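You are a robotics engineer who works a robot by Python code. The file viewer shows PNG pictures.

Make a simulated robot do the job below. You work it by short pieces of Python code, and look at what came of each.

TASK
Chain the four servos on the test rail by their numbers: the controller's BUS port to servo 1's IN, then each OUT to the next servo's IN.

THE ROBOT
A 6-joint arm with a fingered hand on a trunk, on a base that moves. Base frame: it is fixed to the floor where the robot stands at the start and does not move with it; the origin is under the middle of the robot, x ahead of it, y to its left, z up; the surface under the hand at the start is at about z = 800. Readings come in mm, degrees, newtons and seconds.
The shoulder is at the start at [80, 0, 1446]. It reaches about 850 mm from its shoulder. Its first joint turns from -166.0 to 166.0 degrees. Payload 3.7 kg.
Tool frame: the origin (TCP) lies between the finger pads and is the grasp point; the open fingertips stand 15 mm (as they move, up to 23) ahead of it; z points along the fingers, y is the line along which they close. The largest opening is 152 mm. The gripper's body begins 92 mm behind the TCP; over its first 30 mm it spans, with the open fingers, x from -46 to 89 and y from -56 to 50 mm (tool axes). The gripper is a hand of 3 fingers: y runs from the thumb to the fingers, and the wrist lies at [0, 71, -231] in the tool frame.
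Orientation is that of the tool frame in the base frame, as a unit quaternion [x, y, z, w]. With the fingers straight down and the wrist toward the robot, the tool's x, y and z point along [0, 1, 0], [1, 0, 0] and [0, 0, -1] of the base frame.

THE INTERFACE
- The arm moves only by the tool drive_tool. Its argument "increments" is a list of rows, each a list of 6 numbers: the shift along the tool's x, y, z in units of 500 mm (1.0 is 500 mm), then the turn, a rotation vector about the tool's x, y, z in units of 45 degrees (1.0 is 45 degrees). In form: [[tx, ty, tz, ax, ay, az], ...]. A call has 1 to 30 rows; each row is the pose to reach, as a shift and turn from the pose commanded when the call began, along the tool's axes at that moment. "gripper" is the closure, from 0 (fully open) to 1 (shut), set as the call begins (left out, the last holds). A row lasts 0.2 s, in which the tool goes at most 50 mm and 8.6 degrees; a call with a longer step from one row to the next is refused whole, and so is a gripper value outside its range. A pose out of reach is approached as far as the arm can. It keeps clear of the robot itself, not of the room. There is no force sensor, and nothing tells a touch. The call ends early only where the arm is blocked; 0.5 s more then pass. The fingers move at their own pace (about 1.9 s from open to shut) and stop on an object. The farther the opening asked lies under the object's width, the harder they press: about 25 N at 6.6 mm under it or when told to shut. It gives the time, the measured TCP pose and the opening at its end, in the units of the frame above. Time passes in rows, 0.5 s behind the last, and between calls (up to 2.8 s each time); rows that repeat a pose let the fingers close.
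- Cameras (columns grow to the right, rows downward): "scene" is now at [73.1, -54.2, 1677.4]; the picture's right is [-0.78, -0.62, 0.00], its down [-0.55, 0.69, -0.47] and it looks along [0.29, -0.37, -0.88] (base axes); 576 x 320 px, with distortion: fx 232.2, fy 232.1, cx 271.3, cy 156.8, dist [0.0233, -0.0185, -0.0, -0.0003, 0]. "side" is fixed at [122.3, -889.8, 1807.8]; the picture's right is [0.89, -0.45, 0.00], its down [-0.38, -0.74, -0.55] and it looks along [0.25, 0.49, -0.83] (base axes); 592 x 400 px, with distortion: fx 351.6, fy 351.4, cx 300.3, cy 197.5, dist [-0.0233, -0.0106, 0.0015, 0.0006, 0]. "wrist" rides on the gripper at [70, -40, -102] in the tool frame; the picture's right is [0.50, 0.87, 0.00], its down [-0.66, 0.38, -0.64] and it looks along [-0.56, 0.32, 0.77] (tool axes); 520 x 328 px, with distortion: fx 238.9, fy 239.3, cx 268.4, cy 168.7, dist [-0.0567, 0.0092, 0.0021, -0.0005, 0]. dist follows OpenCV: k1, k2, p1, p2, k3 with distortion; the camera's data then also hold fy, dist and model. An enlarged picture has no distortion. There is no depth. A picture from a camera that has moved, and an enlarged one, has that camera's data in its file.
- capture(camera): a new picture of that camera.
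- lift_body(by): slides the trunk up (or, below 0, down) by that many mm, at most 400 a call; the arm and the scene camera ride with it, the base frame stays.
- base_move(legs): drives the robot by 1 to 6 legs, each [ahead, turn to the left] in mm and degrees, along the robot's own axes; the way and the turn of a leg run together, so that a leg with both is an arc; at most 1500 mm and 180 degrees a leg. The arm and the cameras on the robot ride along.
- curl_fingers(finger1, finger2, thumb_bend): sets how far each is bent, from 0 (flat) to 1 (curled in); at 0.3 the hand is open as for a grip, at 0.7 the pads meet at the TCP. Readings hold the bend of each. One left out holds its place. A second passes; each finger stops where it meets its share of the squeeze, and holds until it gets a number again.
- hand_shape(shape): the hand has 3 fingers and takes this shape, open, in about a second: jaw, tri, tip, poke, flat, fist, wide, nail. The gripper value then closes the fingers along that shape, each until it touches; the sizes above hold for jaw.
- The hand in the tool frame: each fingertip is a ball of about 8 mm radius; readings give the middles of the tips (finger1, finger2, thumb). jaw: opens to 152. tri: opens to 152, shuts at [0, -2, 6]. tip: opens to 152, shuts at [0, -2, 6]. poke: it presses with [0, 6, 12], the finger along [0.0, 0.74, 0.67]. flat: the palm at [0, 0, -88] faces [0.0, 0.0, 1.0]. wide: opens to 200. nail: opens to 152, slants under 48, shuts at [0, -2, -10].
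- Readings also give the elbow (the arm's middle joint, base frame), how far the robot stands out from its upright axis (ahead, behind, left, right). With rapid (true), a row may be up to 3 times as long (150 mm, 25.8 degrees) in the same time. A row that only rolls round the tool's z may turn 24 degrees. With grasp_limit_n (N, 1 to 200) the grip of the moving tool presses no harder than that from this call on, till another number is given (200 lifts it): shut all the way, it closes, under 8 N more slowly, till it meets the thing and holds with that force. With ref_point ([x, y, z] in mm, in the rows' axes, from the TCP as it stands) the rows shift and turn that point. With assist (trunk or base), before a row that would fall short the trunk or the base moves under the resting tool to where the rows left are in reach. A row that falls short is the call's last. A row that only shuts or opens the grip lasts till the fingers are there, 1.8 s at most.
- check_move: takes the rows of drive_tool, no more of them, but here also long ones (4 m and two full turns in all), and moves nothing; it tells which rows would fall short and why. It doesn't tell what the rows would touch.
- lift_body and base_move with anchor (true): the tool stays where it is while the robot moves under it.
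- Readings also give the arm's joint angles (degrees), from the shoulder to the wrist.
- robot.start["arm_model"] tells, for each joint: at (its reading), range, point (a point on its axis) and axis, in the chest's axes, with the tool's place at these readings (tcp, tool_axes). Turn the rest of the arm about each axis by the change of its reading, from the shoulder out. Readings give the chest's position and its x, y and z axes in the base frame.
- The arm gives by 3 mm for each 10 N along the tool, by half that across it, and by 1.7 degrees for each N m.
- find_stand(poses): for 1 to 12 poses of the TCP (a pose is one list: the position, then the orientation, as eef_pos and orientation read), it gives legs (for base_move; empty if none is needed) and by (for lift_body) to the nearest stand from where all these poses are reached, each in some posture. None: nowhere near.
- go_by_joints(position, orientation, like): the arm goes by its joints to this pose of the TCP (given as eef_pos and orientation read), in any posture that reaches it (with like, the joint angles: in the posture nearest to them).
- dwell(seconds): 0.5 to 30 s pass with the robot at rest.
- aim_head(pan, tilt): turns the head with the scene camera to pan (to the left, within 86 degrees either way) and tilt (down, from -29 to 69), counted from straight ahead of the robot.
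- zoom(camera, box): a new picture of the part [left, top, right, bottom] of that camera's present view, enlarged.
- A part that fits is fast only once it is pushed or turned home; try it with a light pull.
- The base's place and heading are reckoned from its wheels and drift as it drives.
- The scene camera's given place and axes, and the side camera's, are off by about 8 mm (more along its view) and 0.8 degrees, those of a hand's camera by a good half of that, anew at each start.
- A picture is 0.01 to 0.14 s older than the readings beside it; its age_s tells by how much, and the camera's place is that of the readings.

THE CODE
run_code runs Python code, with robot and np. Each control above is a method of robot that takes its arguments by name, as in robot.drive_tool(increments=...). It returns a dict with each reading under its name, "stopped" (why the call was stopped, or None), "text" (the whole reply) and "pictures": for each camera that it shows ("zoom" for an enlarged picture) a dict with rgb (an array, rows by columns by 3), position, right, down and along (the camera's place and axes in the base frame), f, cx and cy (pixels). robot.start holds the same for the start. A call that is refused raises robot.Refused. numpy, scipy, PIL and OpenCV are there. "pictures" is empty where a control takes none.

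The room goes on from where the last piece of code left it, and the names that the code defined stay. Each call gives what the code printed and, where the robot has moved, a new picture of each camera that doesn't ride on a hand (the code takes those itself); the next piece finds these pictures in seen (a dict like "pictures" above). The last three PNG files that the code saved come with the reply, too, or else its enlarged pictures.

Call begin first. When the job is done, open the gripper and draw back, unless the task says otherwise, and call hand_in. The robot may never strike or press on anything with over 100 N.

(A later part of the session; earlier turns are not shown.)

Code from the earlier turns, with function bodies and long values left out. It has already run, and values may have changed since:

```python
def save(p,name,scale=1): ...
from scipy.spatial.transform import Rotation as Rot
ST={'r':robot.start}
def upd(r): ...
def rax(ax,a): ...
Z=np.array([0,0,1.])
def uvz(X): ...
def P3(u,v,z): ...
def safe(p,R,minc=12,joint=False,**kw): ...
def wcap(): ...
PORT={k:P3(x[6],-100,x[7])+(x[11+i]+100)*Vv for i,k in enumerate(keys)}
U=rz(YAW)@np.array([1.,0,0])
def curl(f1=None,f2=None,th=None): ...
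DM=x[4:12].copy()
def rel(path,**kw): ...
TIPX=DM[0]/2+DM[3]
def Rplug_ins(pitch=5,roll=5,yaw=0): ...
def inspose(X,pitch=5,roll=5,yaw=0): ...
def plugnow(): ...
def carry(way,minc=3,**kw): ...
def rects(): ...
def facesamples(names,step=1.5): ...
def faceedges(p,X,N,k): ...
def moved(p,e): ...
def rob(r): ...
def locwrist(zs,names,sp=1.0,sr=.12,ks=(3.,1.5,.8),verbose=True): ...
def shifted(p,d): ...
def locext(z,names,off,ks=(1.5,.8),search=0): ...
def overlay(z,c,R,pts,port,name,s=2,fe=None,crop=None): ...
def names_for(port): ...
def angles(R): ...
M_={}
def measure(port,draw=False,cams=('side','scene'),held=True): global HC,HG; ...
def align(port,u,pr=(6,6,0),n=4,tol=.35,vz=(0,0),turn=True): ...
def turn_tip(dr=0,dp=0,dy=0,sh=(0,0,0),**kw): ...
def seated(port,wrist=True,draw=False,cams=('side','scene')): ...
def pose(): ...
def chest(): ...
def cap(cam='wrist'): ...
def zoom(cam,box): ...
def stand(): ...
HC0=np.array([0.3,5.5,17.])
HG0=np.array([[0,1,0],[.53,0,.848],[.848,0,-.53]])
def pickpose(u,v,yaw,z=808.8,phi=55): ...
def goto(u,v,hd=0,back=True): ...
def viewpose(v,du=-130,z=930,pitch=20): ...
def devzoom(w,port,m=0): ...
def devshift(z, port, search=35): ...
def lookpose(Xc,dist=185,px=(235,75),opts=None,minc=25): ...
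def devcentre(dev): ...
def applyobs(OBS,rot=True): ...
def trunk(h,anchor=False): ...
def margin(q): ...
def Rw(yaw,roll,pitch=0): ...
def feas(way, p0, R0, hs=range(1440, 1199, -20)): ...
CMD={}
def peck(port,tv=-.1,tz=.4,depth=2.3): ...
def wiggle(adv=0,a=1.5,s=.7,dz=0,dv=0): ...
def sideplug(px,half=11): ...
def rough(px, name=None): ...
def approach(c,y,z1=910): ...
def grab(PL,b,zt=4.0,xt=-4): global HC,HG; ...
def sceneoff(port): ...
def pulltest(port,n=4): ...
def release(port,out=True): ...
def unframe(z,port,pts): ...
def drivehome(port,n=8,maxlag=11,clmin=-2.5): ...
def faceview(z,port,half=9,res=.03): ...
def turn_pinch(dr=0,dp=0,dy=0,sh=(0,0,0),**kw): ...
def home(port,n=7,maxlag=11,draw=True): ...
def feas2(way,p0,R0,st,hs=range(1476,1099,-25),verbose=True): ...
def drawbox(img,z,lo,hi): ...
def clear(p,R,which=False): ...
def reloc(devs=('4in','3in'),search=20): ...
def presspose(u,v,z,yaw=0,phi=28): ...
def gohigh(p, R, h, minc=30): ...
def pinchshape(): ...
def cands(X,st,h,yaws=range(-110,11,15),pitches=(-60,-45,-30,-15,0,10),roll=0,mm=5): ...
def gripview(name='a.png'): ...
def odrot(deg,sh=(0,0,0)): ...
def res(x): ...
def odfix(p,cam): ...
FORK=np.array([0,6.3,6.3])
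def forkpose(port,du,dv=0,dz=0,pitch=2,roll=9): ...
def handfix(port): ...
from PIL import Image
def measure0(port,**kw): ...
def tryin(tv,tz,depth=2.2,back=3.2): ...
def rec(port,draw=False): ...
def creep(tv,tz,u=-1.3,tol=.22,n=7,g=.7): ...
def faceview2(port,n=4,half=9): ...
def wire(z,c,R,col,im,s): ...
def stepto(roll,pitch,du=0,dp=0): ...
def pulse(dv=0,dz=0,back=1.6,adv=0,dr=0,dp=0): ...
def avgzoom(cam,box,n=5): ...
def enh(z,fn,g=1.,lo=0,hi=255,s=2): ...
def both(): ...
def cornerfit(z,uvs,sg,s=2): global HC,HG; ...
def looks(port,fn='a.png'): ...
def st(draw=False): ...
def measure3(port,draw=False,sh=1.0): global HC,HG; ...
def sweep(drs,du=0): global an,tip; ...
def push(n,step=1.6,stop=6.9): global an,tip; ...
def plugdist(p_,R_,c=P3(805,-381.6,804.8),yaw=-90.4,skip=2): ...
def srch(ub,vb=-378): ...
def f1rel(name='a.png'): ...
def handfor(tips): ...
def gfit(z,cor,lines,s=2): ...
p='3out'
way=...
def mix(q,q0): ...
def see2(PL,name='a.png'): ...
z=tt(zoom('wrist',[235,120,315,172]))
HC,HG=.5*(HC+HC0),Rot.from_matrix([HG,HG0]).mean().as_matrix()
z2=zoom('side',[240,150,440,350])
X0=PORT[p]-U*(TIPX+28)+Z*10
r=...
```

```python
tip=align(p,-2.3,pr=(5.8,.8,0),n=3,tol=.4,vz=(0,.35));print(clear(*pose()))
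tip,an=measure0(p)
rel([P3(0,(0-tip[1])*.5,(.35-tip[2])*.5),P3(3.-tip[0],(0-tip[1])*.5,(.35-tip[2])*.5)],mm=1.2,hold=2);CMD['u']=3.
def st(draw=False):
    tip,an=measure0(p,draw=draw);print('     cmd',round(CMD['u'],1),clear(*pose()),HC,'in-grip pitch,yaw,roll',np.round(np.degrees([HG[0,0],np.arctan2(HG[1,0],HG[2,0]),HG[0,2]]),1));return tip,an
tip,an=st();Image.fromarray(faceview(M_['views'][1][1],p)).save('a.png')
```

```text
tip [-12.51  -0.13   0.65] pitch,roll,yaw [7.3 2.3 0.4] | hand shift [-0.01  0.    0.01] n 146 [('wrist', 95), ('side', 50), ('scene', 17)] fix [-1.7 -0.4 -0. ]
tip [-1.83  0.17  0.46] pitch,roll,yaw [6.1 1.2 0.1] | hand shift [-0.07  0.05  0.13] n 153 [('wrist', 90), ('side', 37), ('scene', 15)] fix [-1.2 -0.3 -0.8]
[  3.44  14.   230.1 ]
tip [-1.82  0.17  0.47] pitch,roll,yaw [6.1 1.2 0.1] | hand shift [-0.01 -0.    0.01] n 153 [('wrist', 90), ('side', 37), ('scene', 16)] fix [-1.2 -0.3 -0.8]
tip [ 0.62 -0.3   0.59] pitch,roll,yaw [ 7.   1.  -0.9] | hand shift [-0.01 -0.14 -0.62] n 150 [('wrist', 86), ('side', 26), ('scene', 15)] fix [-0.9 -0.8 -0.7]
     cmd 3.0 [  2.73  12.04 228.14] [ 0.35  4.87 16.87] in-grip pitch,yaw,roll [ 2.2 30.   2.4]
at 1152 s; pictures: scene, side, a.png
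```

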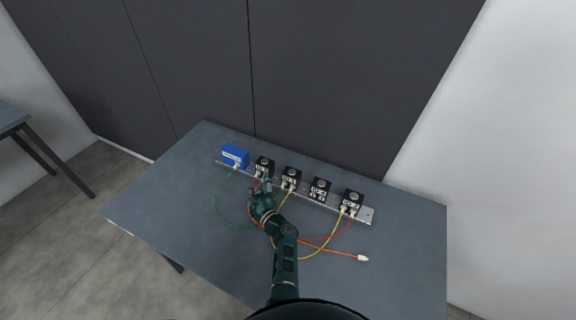

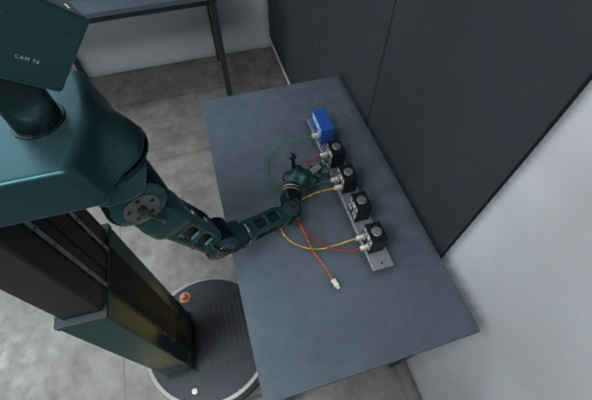

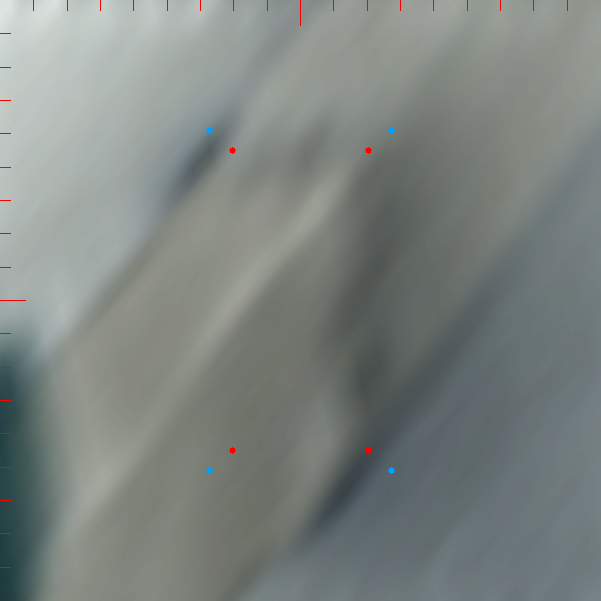

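```python
def push2(n,step=1.8,stop=6.9):
    global tip,an
    for k in range(n):
        h0=HC@HG[:,0];cl=clear(*pose());dz=np.clip(-(an[0]-1.)*.3,-1.2,.8);dp=1. if cl[0]+dz<0. else 0
        turn_pinch(np.clip(an[1]-.5,-1,1)*.6,dp,0,sh=(step,np.clip(an[2]*.3,-.8,.8)+.15,dz),hold=1);CMD['u']+=step;tip,an=st()
        if h0-HC@HG[:,0]>1.6 or tip[0]>stop: break
push2(2,1.4)
```

```text
tip [ 1.07 -0.34  0.44] pitch,roll,yaw [ 6.3  0.3 -0.2] | hand shift [-0.06 -0.1  -0.14] n 152 [('wrist', 86), ('side', 27), ('scene', 10)] fix [-1.  -0.7 -1.4]
     cmd 4.4 [  3.44  10.71 226.81] [ 0.29  4.77 16.74] in-grip pitch,yaw,roll [ 3.1 29.4  2.3]
tip [ 0.85 -0.34 -0.11] pitch,roll,yaw [ 4.8 -0.6  1.4] | hand shift [ 0.13 -0.25 -0.51] n 154 [('wrist', 84), ('side', 25), ('scene', 13)] fix [-0.9 -0.2 -1.1]
     cmd 5.8 [  1.53  10.88 226.98] [ 0.42  4.52 16.22] in-grip pitch,yaw,roll [ 4.3 27.7  1.6]
at 1153 s; pictures: scene, side, 4135_zoom.png, 4136_zoom.png, 4138_zoom.png
```

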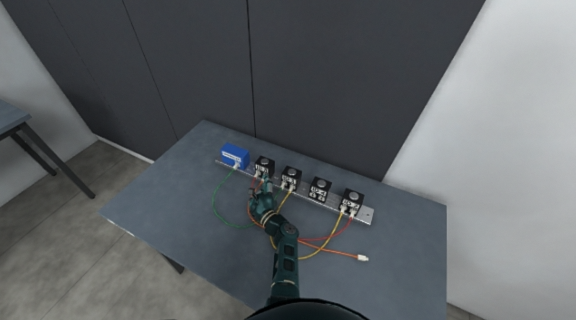

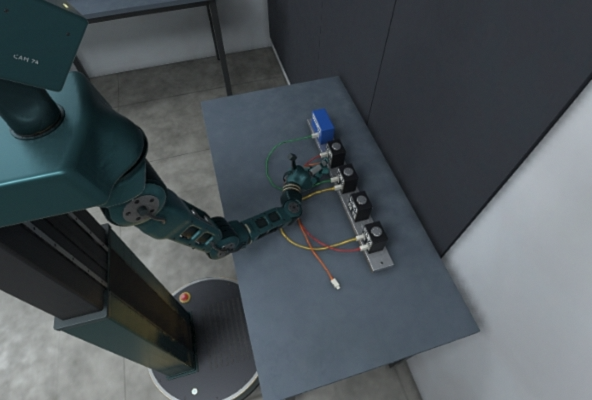

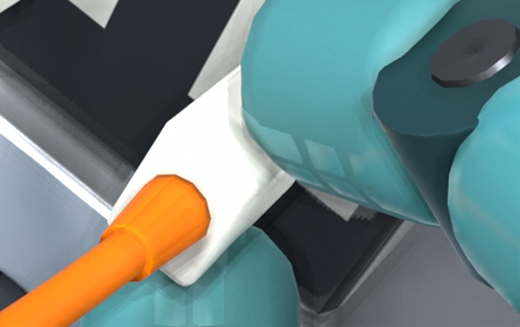

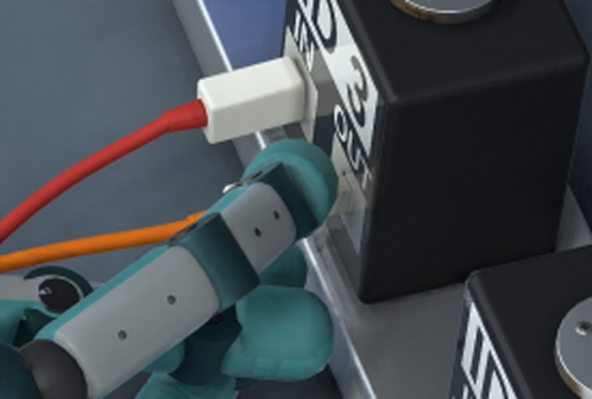

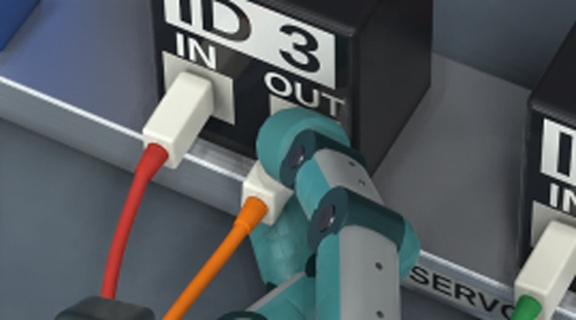

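```python
push2(1,.6);push2(2,1.5)
```

```text
tip [ 1.09 -0.28  0.2 ] pitch,roll,yaw [ 1.3  0.8 -0.7] | hand shift [ 0.14  0.08 -0.01] n 155 [('wrist', 87), ('side', 22), ('scene', 12)] fix [-1.2 -1.1 -0.1]
     cmd 6.4 [ -0.41   9.5  227.2 ] [ 0.56  4.59 16.22] in-grip pitch,yaw,roll [ 7.8 29.7  2.1]
tip [ 0.88 -0.34  0.28] pitch,roll,yaw [1.3 0.1 0.2] | hand shift [-0.02 -0.26 -0.39] n 154 [('wrist', 86), ('side', 17), ('scene', 13)] fix [-0.7 -0.9 -0.3]
     cmd 7.9 [  0.05   9.3  226.61] [ 0.54  4.34 15.83] in-grip pitch,yaw,roll [ 8.4 28.9  1.6]
tip [ 0.94 -0.23 -0.15] pitch,roll,yaw [ 1.9  0.4 -0.4] | hand shift [-0.25 -0.19 -0.64] n 156 [('wrist', 91), ('side', 13), ('scene', 12)] fix [-1.4 -1.1 -0.5]
     cmd 9.4 [  2.31   8.76 224.86] [ 0.29  4.15 15.19] in-grip pitch,yaw,roll [ 9.1 29.4  1.8]
at 1155 s; pictures: scene, side, 4157_zoom.png, 4158_zoom.png, 4160_zoom.png
```

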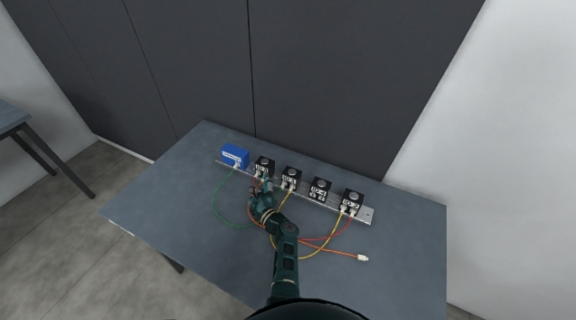

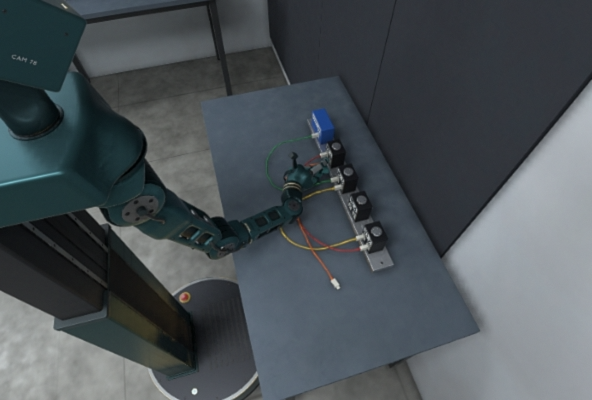

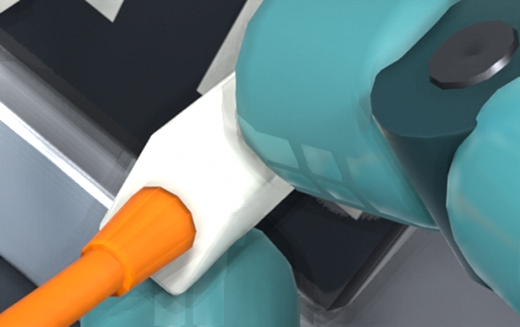

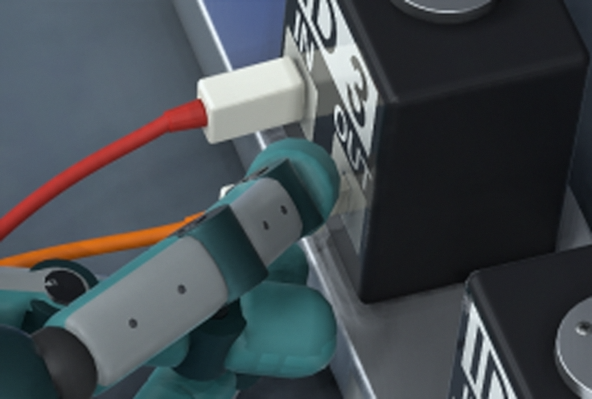

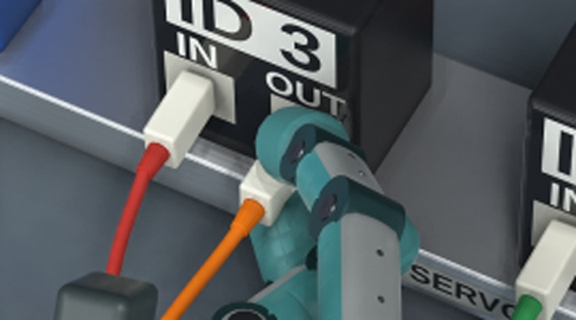

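```python
turn_tip(3.,0,0,sh=(-.8,0,.3),hold=1);CMD['u']-=.8;tip,an=st()
if tip[0]<1.8: turn_tip(-4.5,0,0,sh=(0,-.6,0),hold=1);tip,an=st()
Image.fromarray(faceview(M_['views'][1][1],p)).save('a.png')
```

```text
tip [ 1.04 -0.14 -0.1 ] pitch,roll,yaw [ 1.  -0.  -0.7] | hand shift [-0.44  0.19  0.28] n 155 [('wrist', 94), ('side', 26), ('scene', 12)] fix [-1.1 -0.8 -0.8]
     cmd 8.6 [  0.35   9.03 225.13] [-0.15  4.34 15.47] in-grip pitch,yaw,roll [ 9.9 29.6  4. ]
tip [ 2.17 -0.3  -0.2 ] pitch,roll,yaw [0.4 1.6 3.1] | hand shift [-0.14 -0.18 -0.16] n 155 [('wrist', 89), ('side', 12), ('scene', 12)] fix [-1.5  0.2 -0.8]
     cmd 8.6 [  3.35   6.8  222.9 ] [-0.29  4.17 15.3 ] in-grip pitch,yaw,roll [10.6 25.6  2. ]
at 1157 s; pictures: scene, side, a.png
```

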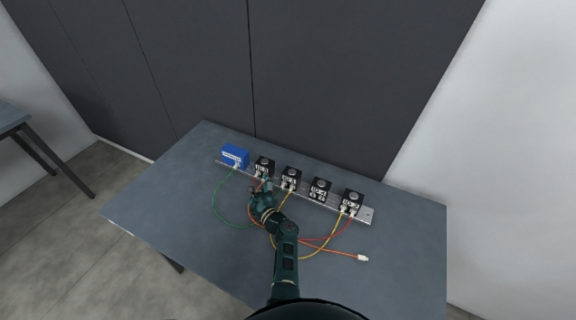

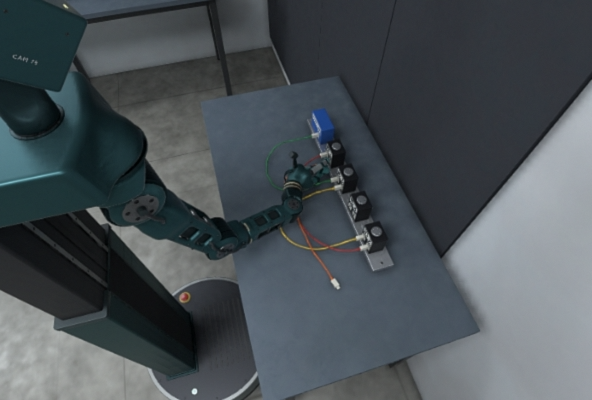

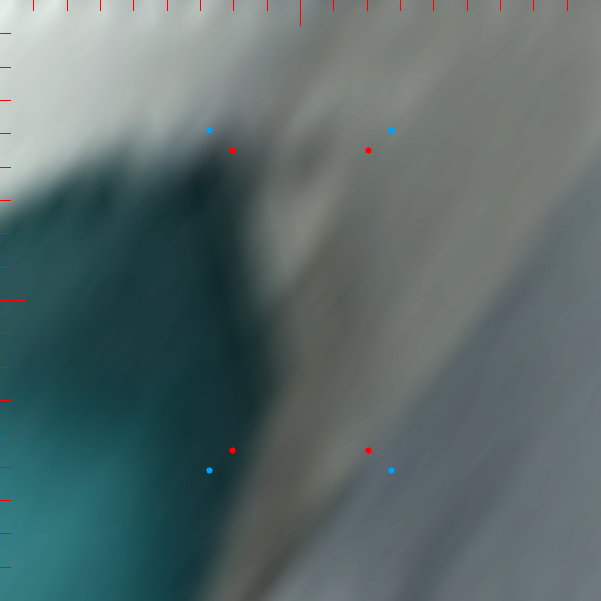

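```python
sg=1
for k in range(4):
    h0=HC@HG[:,0];cl=clear(*pose())
    turn_pinch(sg*2.2,0,0,sh=(1.2,np.clip(an[2]*.3,-.8,1.)+.1,np.clip(-(an[0]-.5)*.3,-.6,.6)),hold=1);sg=-sg;CMD['u']+=1.2;tip,an=st()
    if h0-HC@HG[:,0]>1.4 or tip[0]>6: break
```

```text
tip [ 2.14 -0.25 -0.22] pitch,roll,yaw [0.  0.6 2. ] | hand shift [-0.13 -0.07 -0.42] n 157 [('wrist', 91), ('side', 10), ('scene', 12)] fix [-1.4 -0.6 -0.5]
     cmd 9.8 [  1.21   7.37 223.47] [-0.41  4.1  14.88] in-grip pitch,yaw,roll [10.9 26.6  3. ]
tip [ 2.91 -0.16  0.26] pitch,roll,yaw [-1.7  2.6 -1.7] | hand shift [-0.05  0.18  0.04] n 152 [('wrist', 90), ('side', 18), ('scene', 10)] fix [-0.9 -0.4 -1. ]
     cmd 11.0 [  3.57   6.99 223.09] [-0.46  4.28 14.92] in-grip pitch,yaw,roll [12.5 30.5  1.9]
tip [ 3.01 -0.2   0.15] pitch,roll,yaw [-1.6  1.4 -1.2] | hand shift [-0.18 -0.24 -0.37] n 154 [('wrist', 91), ('side', 16), ('scene', 12)] fix [-1.  -0.4 -1.3]
     cmd 12.2 [  2.25   6.47 222.57] [-0.64  4.04 14.55] in-grip pitch,yaw,roll [12.6 30.2  2.8]
tip [ 3.27 -0.24  0.25] pitch,roll,yaw [-1.8  2.3  0.4] | hand shift [-0.29 -0.21 -0.49] n 153 [('wrist', 92), ('side', 15), ('scene', 12)] fix [-1.   0.2 -0.4]
     cmd 13.4 [  2.84   5.35 221.45] [-0.92  3.83 14.06] in-grip pitch,yaw,roll [12.6 28.4  1.9]
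at 1161 s; pictures: scene, side, 4201_zoom.png, 4202_zoom.png, 4204_zoom.png
```

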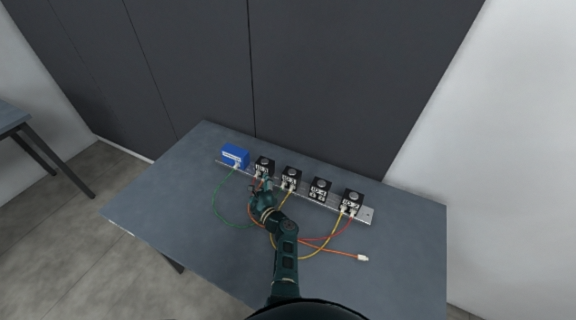

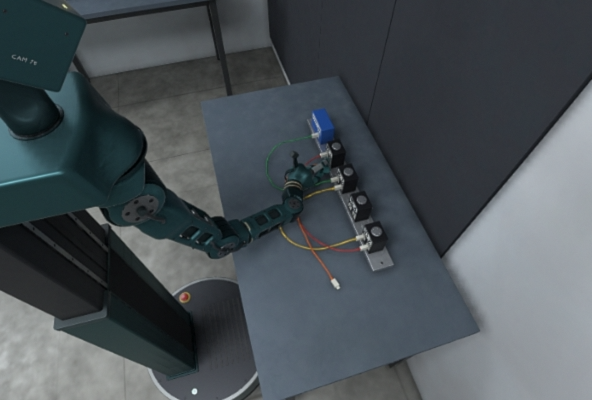

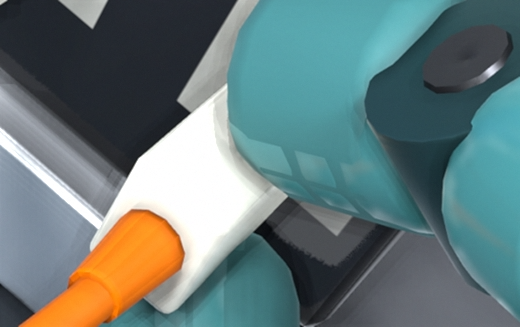

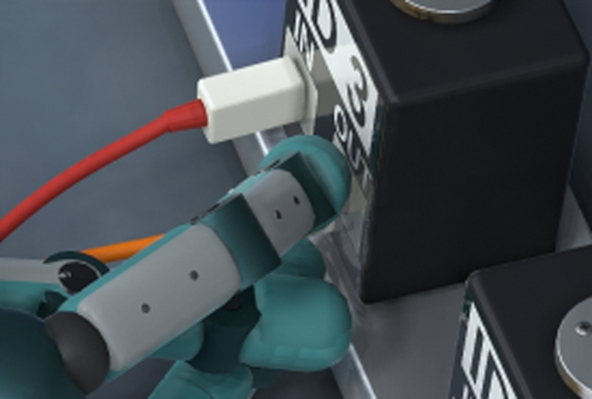

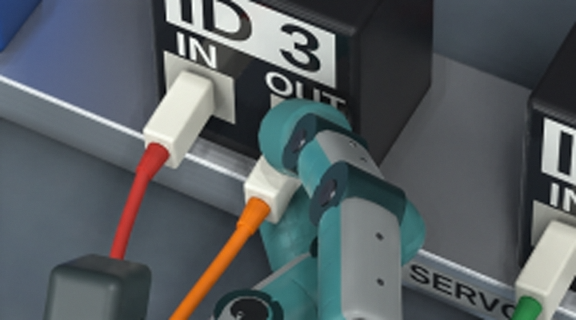

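```python
for k in range(2):
    h0=HC@HG[:,0];cl=clear(*pose())
    turn_pinch(sg*1.5,0,0,sh=(1.4,np.clip(an[2]*.3,-.8,1.)+.1,np.clip(-(an[0]-.3)*.35,-.6,.8)),hold=1);sg=-sg;CMD['u']+=1.4;tip,an=st()
    if h0-HC@HG[:,0]>1.4 or tip[0]>6: break
```

```text
tip [ 3.31 -0.13 -0.54] pitch,roll,yaw [0.4 1.9 3.2] | hand shift [-0.65 -0.33 -0.73] n 153 [('wrist', 86), ('side', 18), ('scene', 12)] fix [-1.   0.2 -0.8]
     cmd 14.8 [  3.9   4.  220.1] [-1.58  3.5  13.33] in-grip pitch,yaw,roll [10.8 25.7  3.2]
tip [5.86 0.61 0.17] pitch,roll,yaw [-0.6  3.   0.4] | hand shift [-0.59 -2.17 -2.85] n 146 [('wrist', 74), ('side', 20), ('scene', 16)] fix [-1.2 -0.2 -1.3]
     cmd 16.2 [  3.93  -2.69 213.41] [-2.17  1.33 10.48] in-grip pitch,yaw,roll [11.8 28.3  2.8]
at 1163 s; pictures: scene, side, 4216_zoom.png, 4217_zoom.png, 4219_zoom.png
```

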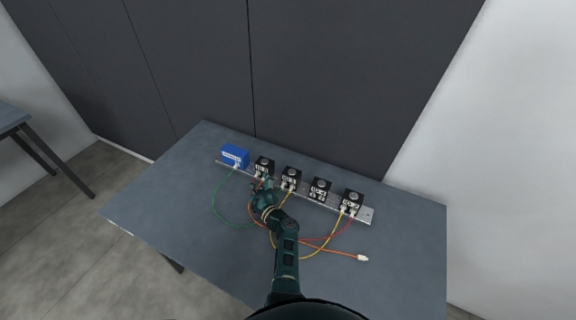

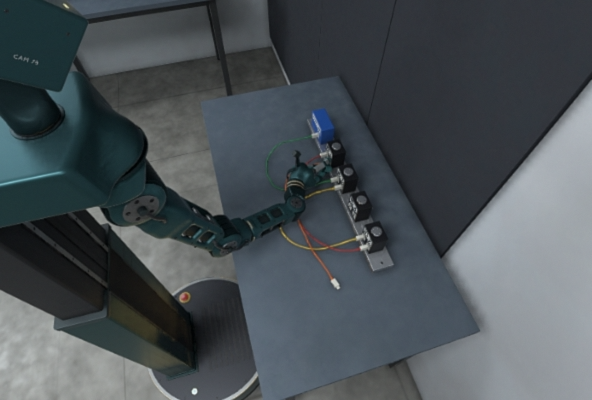

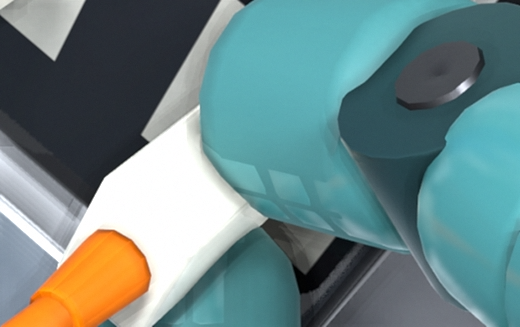

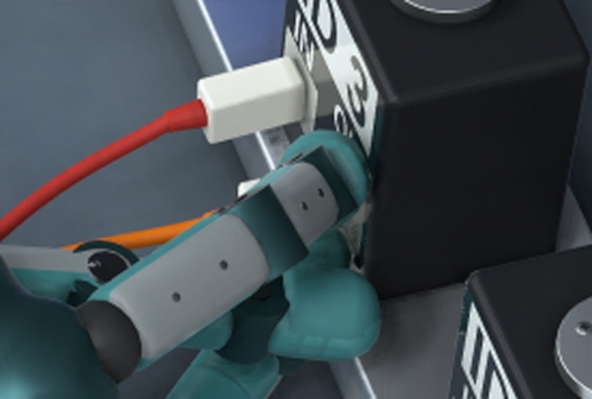

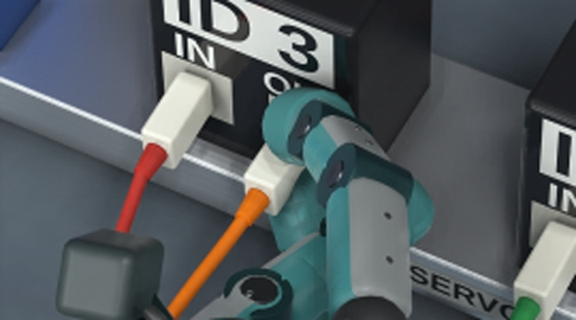

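```python
rel([P3(-2.8,0,0)],mm=1.5,hold=2);print(clear(*pose()))
r=curl(.625,.64);r=upd(robot.dwell(seconds=.5));print(r['fingertips'],clear(*pose()))
rel([P3(-9,1.,0)],mm=2,hold=3);print(clear(*pose()))
def handpose(port):
    z=devzoom(wcap(),port,5);e,ob=locwrist([z],names_for(port),sp=1.5,verbose=False);tp,tR=moved(z,e)['tool'];ft=np.array(ST['r']['fingertips'])
    print('tips from port',[np.round(uvz(tp+tR@f-PORT[port]),1) for f in ft[:2]],'closed mid',np.round(uvz(tp+tR@np.array([0,7.6,10.3])-PORT[port]),1),len(ob[0][2]));return tp,tR
tp,tR=handpose(p);seated(p,draw=True)
```

```text
[  4.8   -1.85 214.25]
[[15.2, 8.5, 10.7], [-12.8, 7.2, 10.1], [0.0, 35.1, -11.0]] [  3.1    0.83 216.93]
[  3.79   9.24 225.56]
tips from port [array([-15.9,  -4.8,  18.3]), array([-22.8,  -2.3, -10.9])] closed mid [-20.4  -2.4   1.6] 151
3out seated tip [ 5.95 -0.22  0.3 ] pitch,roll,yaw [ 7.7  5.3 -2. ] [('wrist', 44), ('side', 45), ('scene', 15)]
at 1168 s; pictures: scene, side, a.png, b.png, c.png
```

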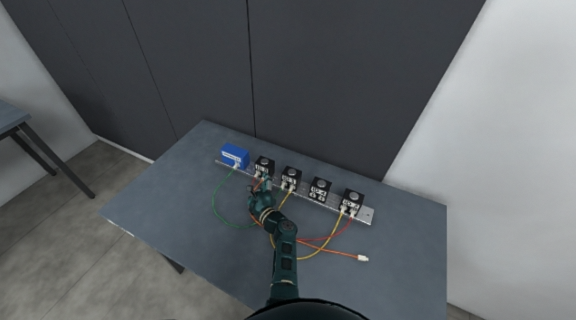

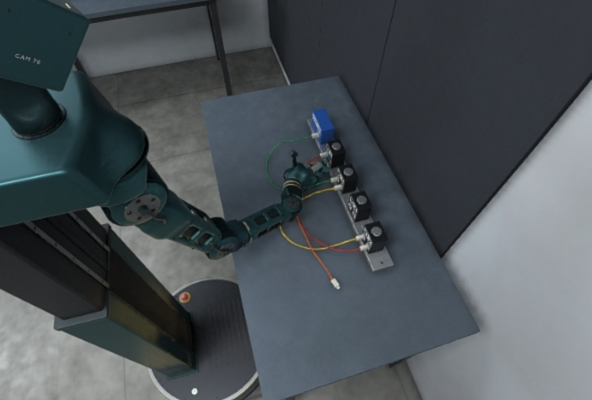

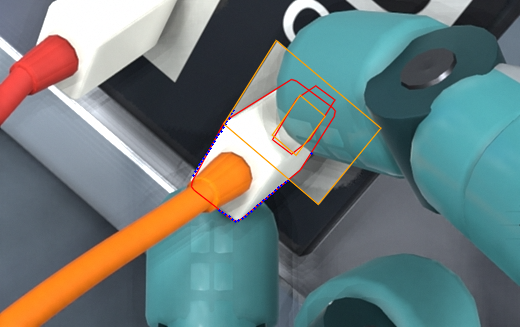

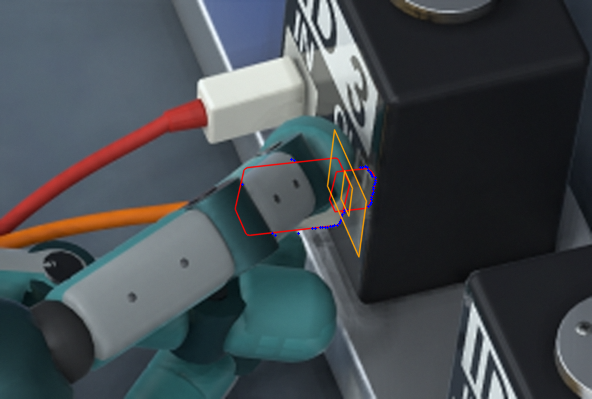

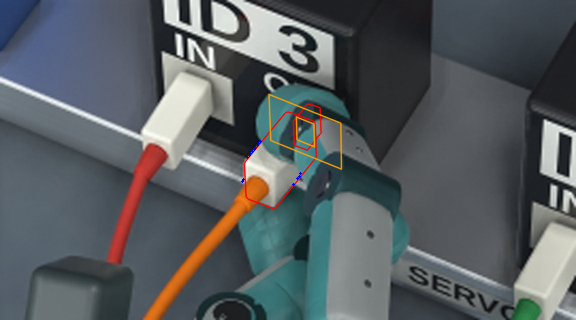

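```python
r=curl(.612,.625);r=upd(robot.dwell(seconds=.5));print(r['fingertips'],r['bend'],clear(*pose()))
rel([P3(1.5,1.5,-1.6)],mm=1.5,hold=3);print(clear(*pose()));tp,tR=handpose(p)
tipd=seated(p,cams=('side',))
r=curl(.7,.7);print(r['fingertips'],r['bend'],clear(*pose()));tp,tR=handpose(p)
R_=Rplug_ins(1,1,0);c_=PORT[p]+U*5.95-R_[:,0]*TIPX;HC,HG=tR.T@(c_-tp),tR.T@R_;M_['tip']=np.array([5.95,0,0]);CMD['u']=6
for k in range(3): tip,an=measure(p,draw=k==2)
print(HC,np.round(HG,2))
```

```text
[[21.8, 13.9, 6.1], [-21.9, 12.8, 6.9], [0.0, 35.1, -11.0]] [0.61, 0.61, 0.77] [ -4.39   7.92 224.02]
[ -6.94   2.64 220.07]
tips from port [array([-14.2,  -6.9,  25. ]), array([-21.1,  -7.2, -22.5])] closed mid [-17.8   0.5   3.4] 153
3out seated tip [ 5.75 -0.55  0.85] pitch,roll,yaw [ 1.8  1.5 -2.4] [('wrist', 58), ('side', 42)]
[[11.8, 5.8, 9.9], [-16.4, 9.0, 10.4], [0.0, 35.1, -11.0]] [0.66, 0.63, 0.77] [  3.28   7.32 223.42]
tips from port [array([-18.6,  -0.9,  11.7]), array([-22.1,  -3.5, -16.3])] closed mid [-19.7  -2.3  -0.1] 143
tip [ 5.41 -0.36  0.12] pitch,roll,yaw [-4.9  4.4 -4.4] | hand shift [-1.98 -0.95  0.65] n 141 [('wrist', 81), ('side', 21), ('scene', 13)] fix [-1.  -0.6 -1.5]
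tip [ 5.72 -0.33  0.23] pitch,roll,yaw [-6.3  4.4 -4.5] | hand shift [-0.29  0.14  0.37] n 141 [('wrist', 82), ('side', 23), ('scene', 11)] fix [-1.  -0.6 -1.5]
tip [ 5.69 -0.33  0.23] pitch,roll,yaw [-6.3  4.4 -4.5] | hand shift [-0.01 -0.    0.  ] n 141 [('wrist', 82), ('side', 22), ('scene', 11)] fix [-1.  -0.6 -1.5]
[-0.68  7.55 17.47] [[ 0.3   0.95  0.06]
 [ 0.53 -0.21  0.82]
 [ 0.8  -0.22 -0.56]]
at 1172 s; pictures: scene, side, a.png, b.png, c.png
```

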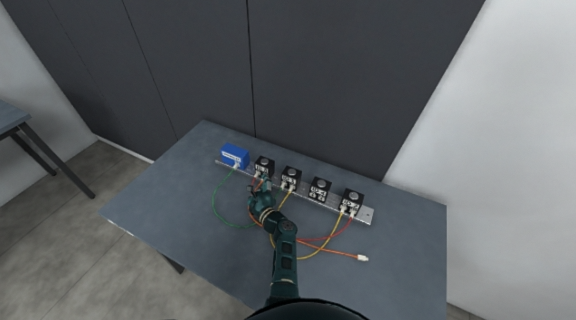

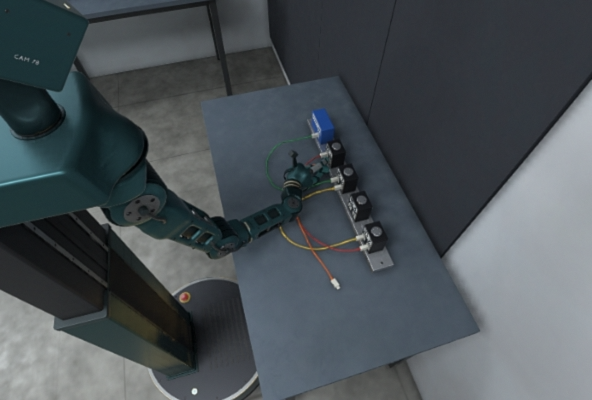

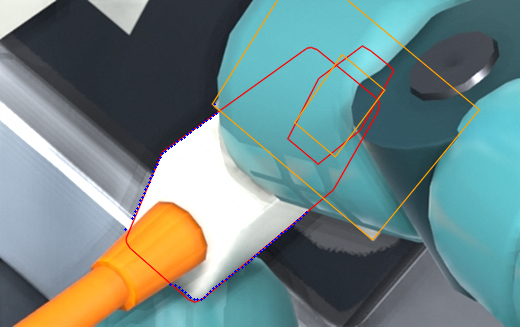

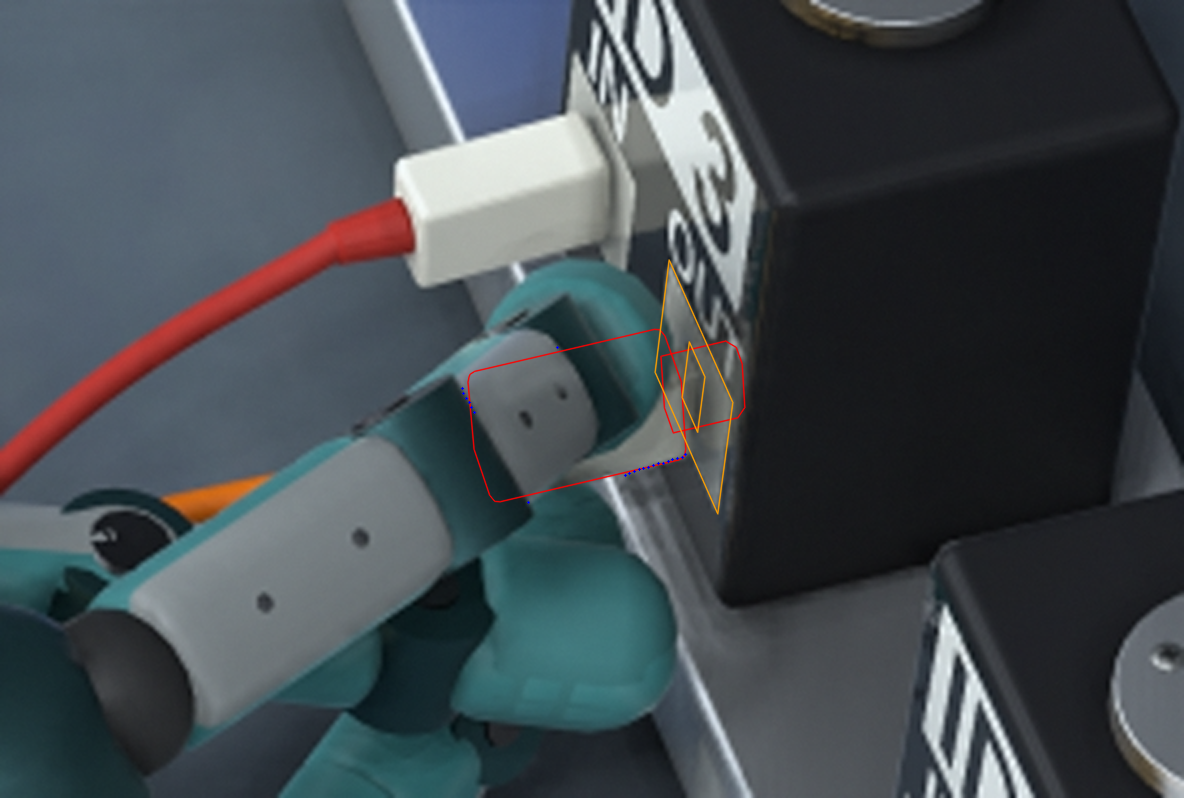

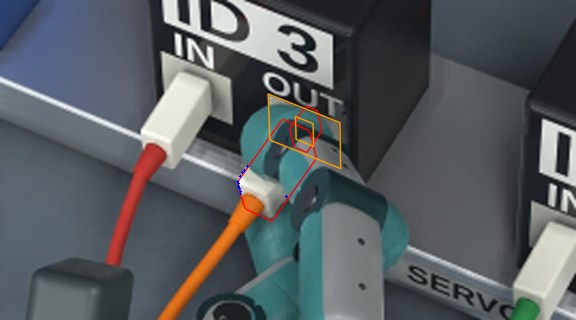

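```python
def st(draw=False):
    tip,an=measure(p,draw=draw);print('     cmd',round(CMD['u'],1),clear(*pose()),HC,'in-grip pitch,yaw,roll',np.round(np.degrees([HG[0,0],np.arctan2(HG[1,0],HG[2,0]),HG[0,2]]),1));return tip,an
turn_pinch(2.5,-1,0,sh=(.5,-1.6,2.),hold=2);CMD['u']+=.5;tip,an=st()
for k in range(4):
    h0=HC@HG[:,0];last=tip[0]
    turn_pinch(np.clip(an[1]-1,-1.5,1.5),0,0,sh=(1.7,np.clip(an[2]*.3,-1,1.)+.1,np.clip(-(an[0]-.3)*.35,-.8,1.)),hold=1);CMD['u']+=1.7;tip,an=st()
    if h0-HC@HG[:,0]>1.4 or (tip[0]>7 and tip[0]-last<.2): break
```

```text
tip [ 5.92 -0.31  0.28] pitch,roll,yaw [-3.8  2.8 -5.8] | hand shift [-0.15 -0.14 -0.22] n 140 [('wrist', 85), ('side', 27), ('scene', 8)] fix [-1.8 -1.1 -1.4]
     cmd 6.5 [  1.67   8.11 224.21] [-0.84  7.42 17.25] in-grip pitch,yaw,roll [14.2 34.6  3.8]
tip [ 6.24 -0.25  0.28] pitch,roll,yaw [-2.2  2.9 -3.8] | hand shift [-0.88 -0.66 -0.53] n 141 [('wrist', 85), ('side', 18), ('scene', 8)] fix [-1.  -0.7 -0.5]
     cmd 8.2 [  1.59   5.37 221.47] [-1.71  6.76 16.71] in-grip pitch,yaw,roll [12.7 32.5  5.8]
tip [ 5.99 -0.2   0.26] pitch,roll,yaw [ 2.7  1.7 -0.7] | hand shift [-0.44 -0.71 -1.15] n 144 [('wrist', 79), ('side', 12), ('scene', 10)] fix [-1.1 -0.7 -1.6]
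     cmd 9.9 [  2.93   4.8  220.9 ] [-2.16  6.05 15.56] in-grip pitch,yaw,roll [ 7.7 29.9  6.5]
tip [ 5.9  -0.18  0.22] pitch,roll,yaw [ 1.1  0.6 -0.8] | hand shift [-0.03 -0.39 -0.76] n 145 [('wrist', 77), ('side', 14), ('scene', 7)] fix [-1.6 -1.2 -1.3]
     cmd 11.6 [  1.79   4.02 220.12] [-2.19  5.66 14.81] in-grip pitch,yaw,roll [ 9.3 29.9  6.3]
tip [ 6.   -0.2   0.15] pitch,roll,yaw [-0.5  0.4 -1.8] | hand shift [-0.65 -0.28 -0.84] n 140 [('wrist', 72), ('side', 17), ('scene', 8)] fix [-0.6 -0.6 -0.6]
     cmd 13.3 [  0.42   6.57 224.64] [-2.84  5.38 13.97] in-grip pitch,yaw,roll [11.  30.9  5.3]
at 1176 s; pictures: scene, side, 4296_zoom.png, 4297_zoom.png, 4299_zoom.png
```

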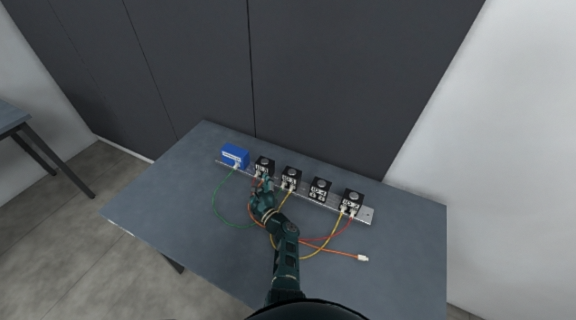

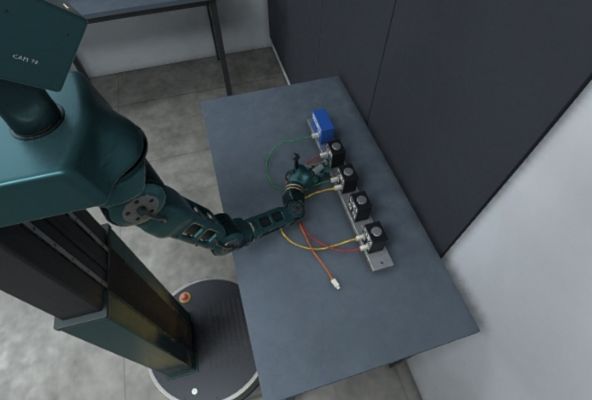

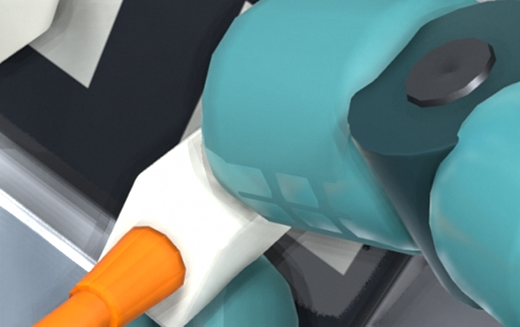

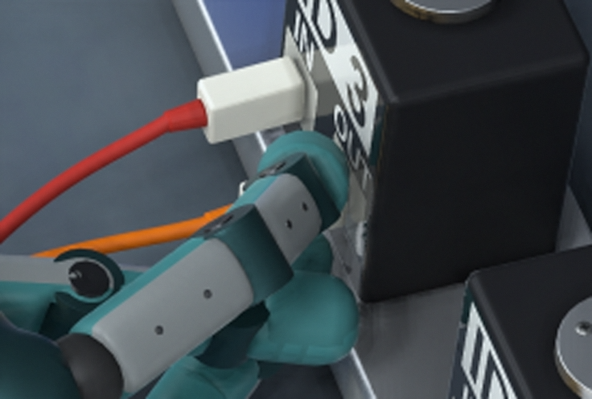

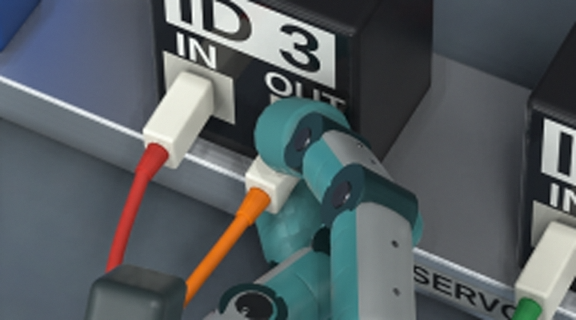

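```python
rel([P3(-4.5,-.3,.8)],mm=1.5,hold=2)
r=curl(.615,.63);r=upd(robot.dwell(seconds=.5));print(r['fingertips'],clear(*pose()))
dR=rax(U,-3)
r=rel([(P3(-2,-5,0),dR),(P3(-6,-16,1.5),dR),(P3(-22,-26,12),dR),(P3(-45,-30,45),dR)],mm=6);print(clear(*pose()))
seated(p,draw=True);seated('3in')
```

```text
[[20.7, 12.2, 7.7], [-17.5, 11.4, 8.1], [0.0, 35.1, -11.0]] [ -6.24   5.44 221.54]
[ 39.15  56.75 265.03]
3out seated tip [6.36 0.19 0.07] pitch,roll,yaw [ 4.5  5.4 -0.8] [('wrist', 45), ('side', 98), ('scene', 39)]
3in seated tip [7.37 0.13 0.21] pitch,roll,yaw [-1.9  3.2  1.1] [('wrist', 54), ('side', 79), ('scene', 58)]
at 1183 s; pictures: scene, side, a.png, b.png, c.png
```

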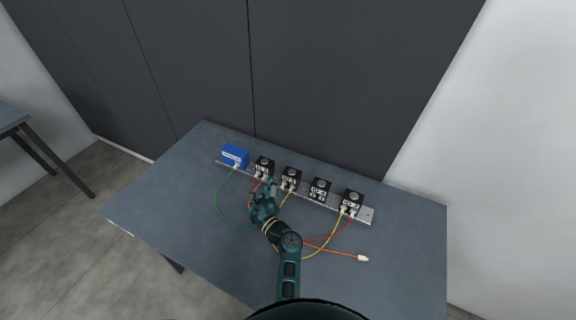

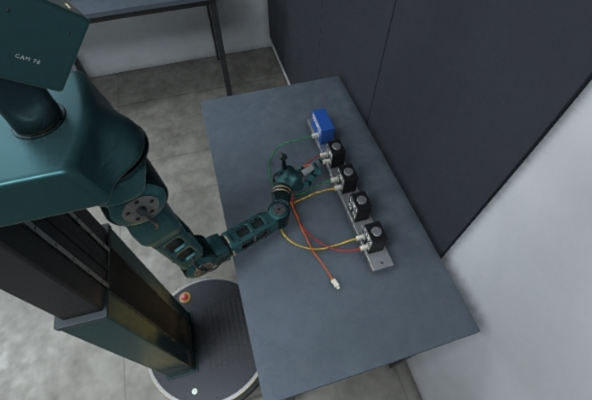

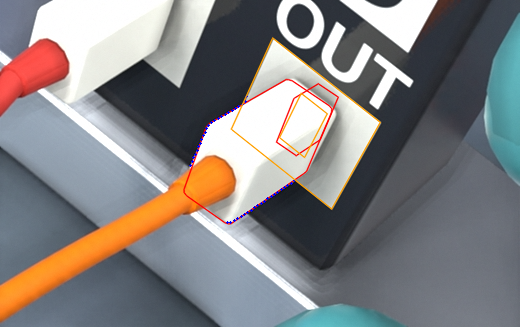

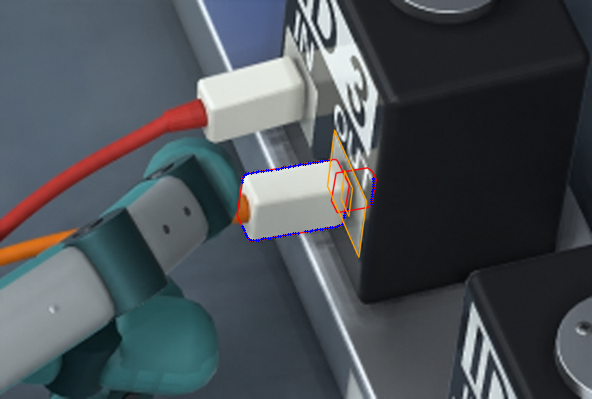

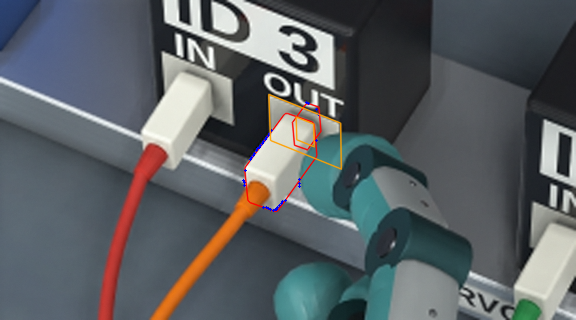

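```python
r=curl(.645,.645);print(r['fingertips'],FORK)
a=forkpose(p,-50,-26,22,3,19);print(clear(*a));r=safe(*a,minc=8)
a=forkpose(p,-41,-16,3,3,19);print(clear(*a));r=safe(*a,minc=3);h,n=handfix(p);print(h,n)
rel([P3(*(np.array([-38.5,1.,.3])-h))],mm=3,hold=3);h,n=handfix(p);print(h,n,clear(*pose()))
r=curl(.678,.678);print(r['fingertips']);h,n=handfix(p);print(h,n,clear(*pose()))
seated(p,wrist=False,cams=('side','scene'))
```

```text
[[16.1, 9.9, 6.3], [-16.9, 9.4, 6.1], [0.0, 35.1, -11.0]] [0.  6.3 6.3]
[ 25.94  39.73 255.14]
[  6.94  23.74 246.14]
[-40.33 -17.48   3.21] 160
[-39.68   1.09   0.61] 131 [  6.26  20.77 243.12]
[[12.4, 7.3, 6.5], [-12.5, 7.0, 5.7], [0.0, 35.1, -11.0]]
[-39.45   1.12   0.58] 132 [  8.41  23.19 244.41]
3out seated tip [ 6.41  0.33 -0.  ] pitch,roll,yaw [ 3.6  4.7 -1.1] [('side', 103), ('scene', 29)]
at 1189 s; pictures: scene, side, 4330_zoom.png, 4331_zoom.png, 4333_zoom.png
```

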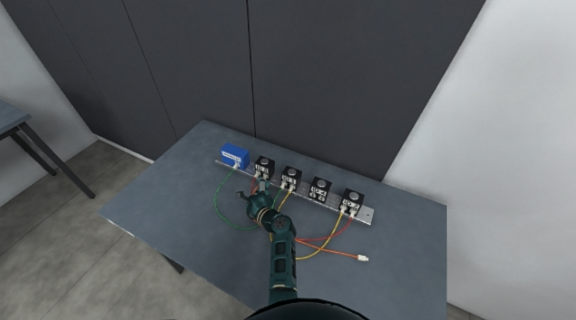

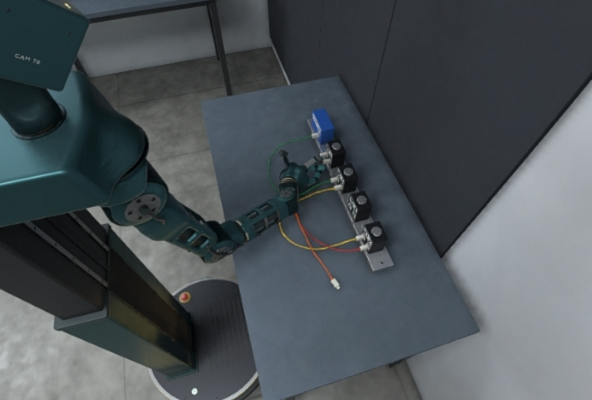

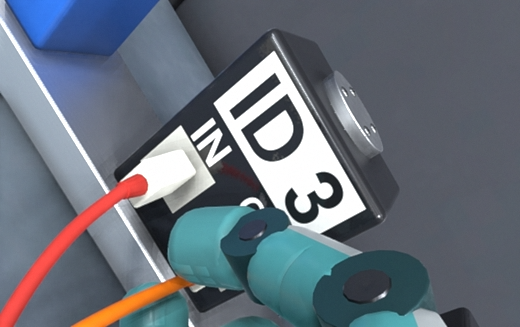

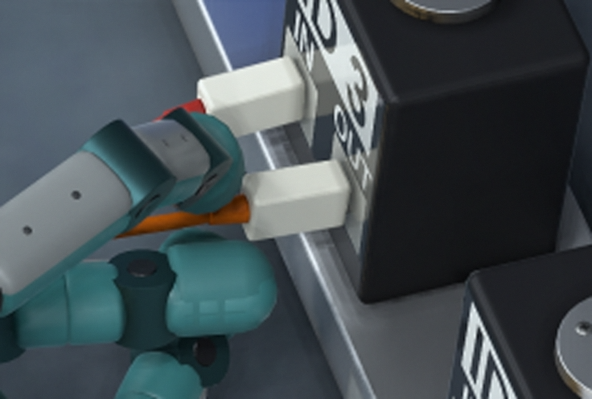

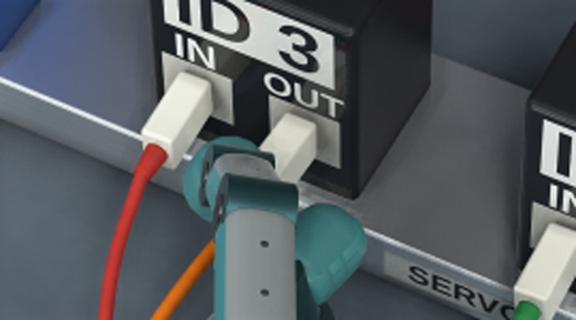

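```python
p_,R_=pose();dR=rax(U,5);arm=R_@FORK
rel([(P3(4.5,-1.,.3)-(dR@arm-arm),dR)],mm=2,deg=1.5,hold=3);h,n=handfix(p);print(h,clear(*pose()))
for k in range(4):
    rel([P3(1.9,np.clip(-h[1]*.4,-.6,.6),np.clip(-(h[2]-.4)*.4,-.5,.5))],mm=2,hold=1);h,n=handfix(p);print(k,h,clear(*pose()),ST['r']['fingertips'][:2])
    t_=seated(p,wrist=False,cams=('side',))
    if t_[0]>7.15 or h[0]>-29: break
```

```text
[-37.49  -1.06   0.34] [  3.35  21.17 242.76]
0 [-36.21  -0.63   0.64] [  3.59  18.98 240.12] [[8.9, 5.1, 5.6], [-12.5, 7.0, 5.7]]
3out seated tip [6.59 0.11 0.04] pitch,roll,yaw [ 6.9  2.8 -0.9] [('side', 90)]
1 [-34.21  -0.19   0.54] [  4.05  18.73 239.5 ] [[8.9, 5.1, 5.6], [-12.5, 7.0, 5.7]]
3out seated tip [6.06 0.12 0.07] pitch,roll,yaw [ 1.1  2.5 -1.8] [('side', 73)]
2 [-33.27   0.58   0.85] [  5.02  17.31 236.66] [[10.5, 6.0, 4.0], [-11.3, 6.8, 7.3]]
3out seated tip [6.05 0.09 0.06] pitch,roll,yaw [ 1.5  2.6 -3.1] [('side', 69)]
3 [-34.24   0.69   0.45] [  4.71  17.66 237.38] [[11.6, 6.1, 5.2], [-11.3, 6.7, 6.5]]
3out seated tip [ 6.34  0.07 -0.  ] pitch,roll,yaw [ 6.6  2.5 -0.8] [('side', 82)]
at 1195 s; pictures: scene, side, 4349_zoom.png, 4352_zoom.png, 4353_zoom.png
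```

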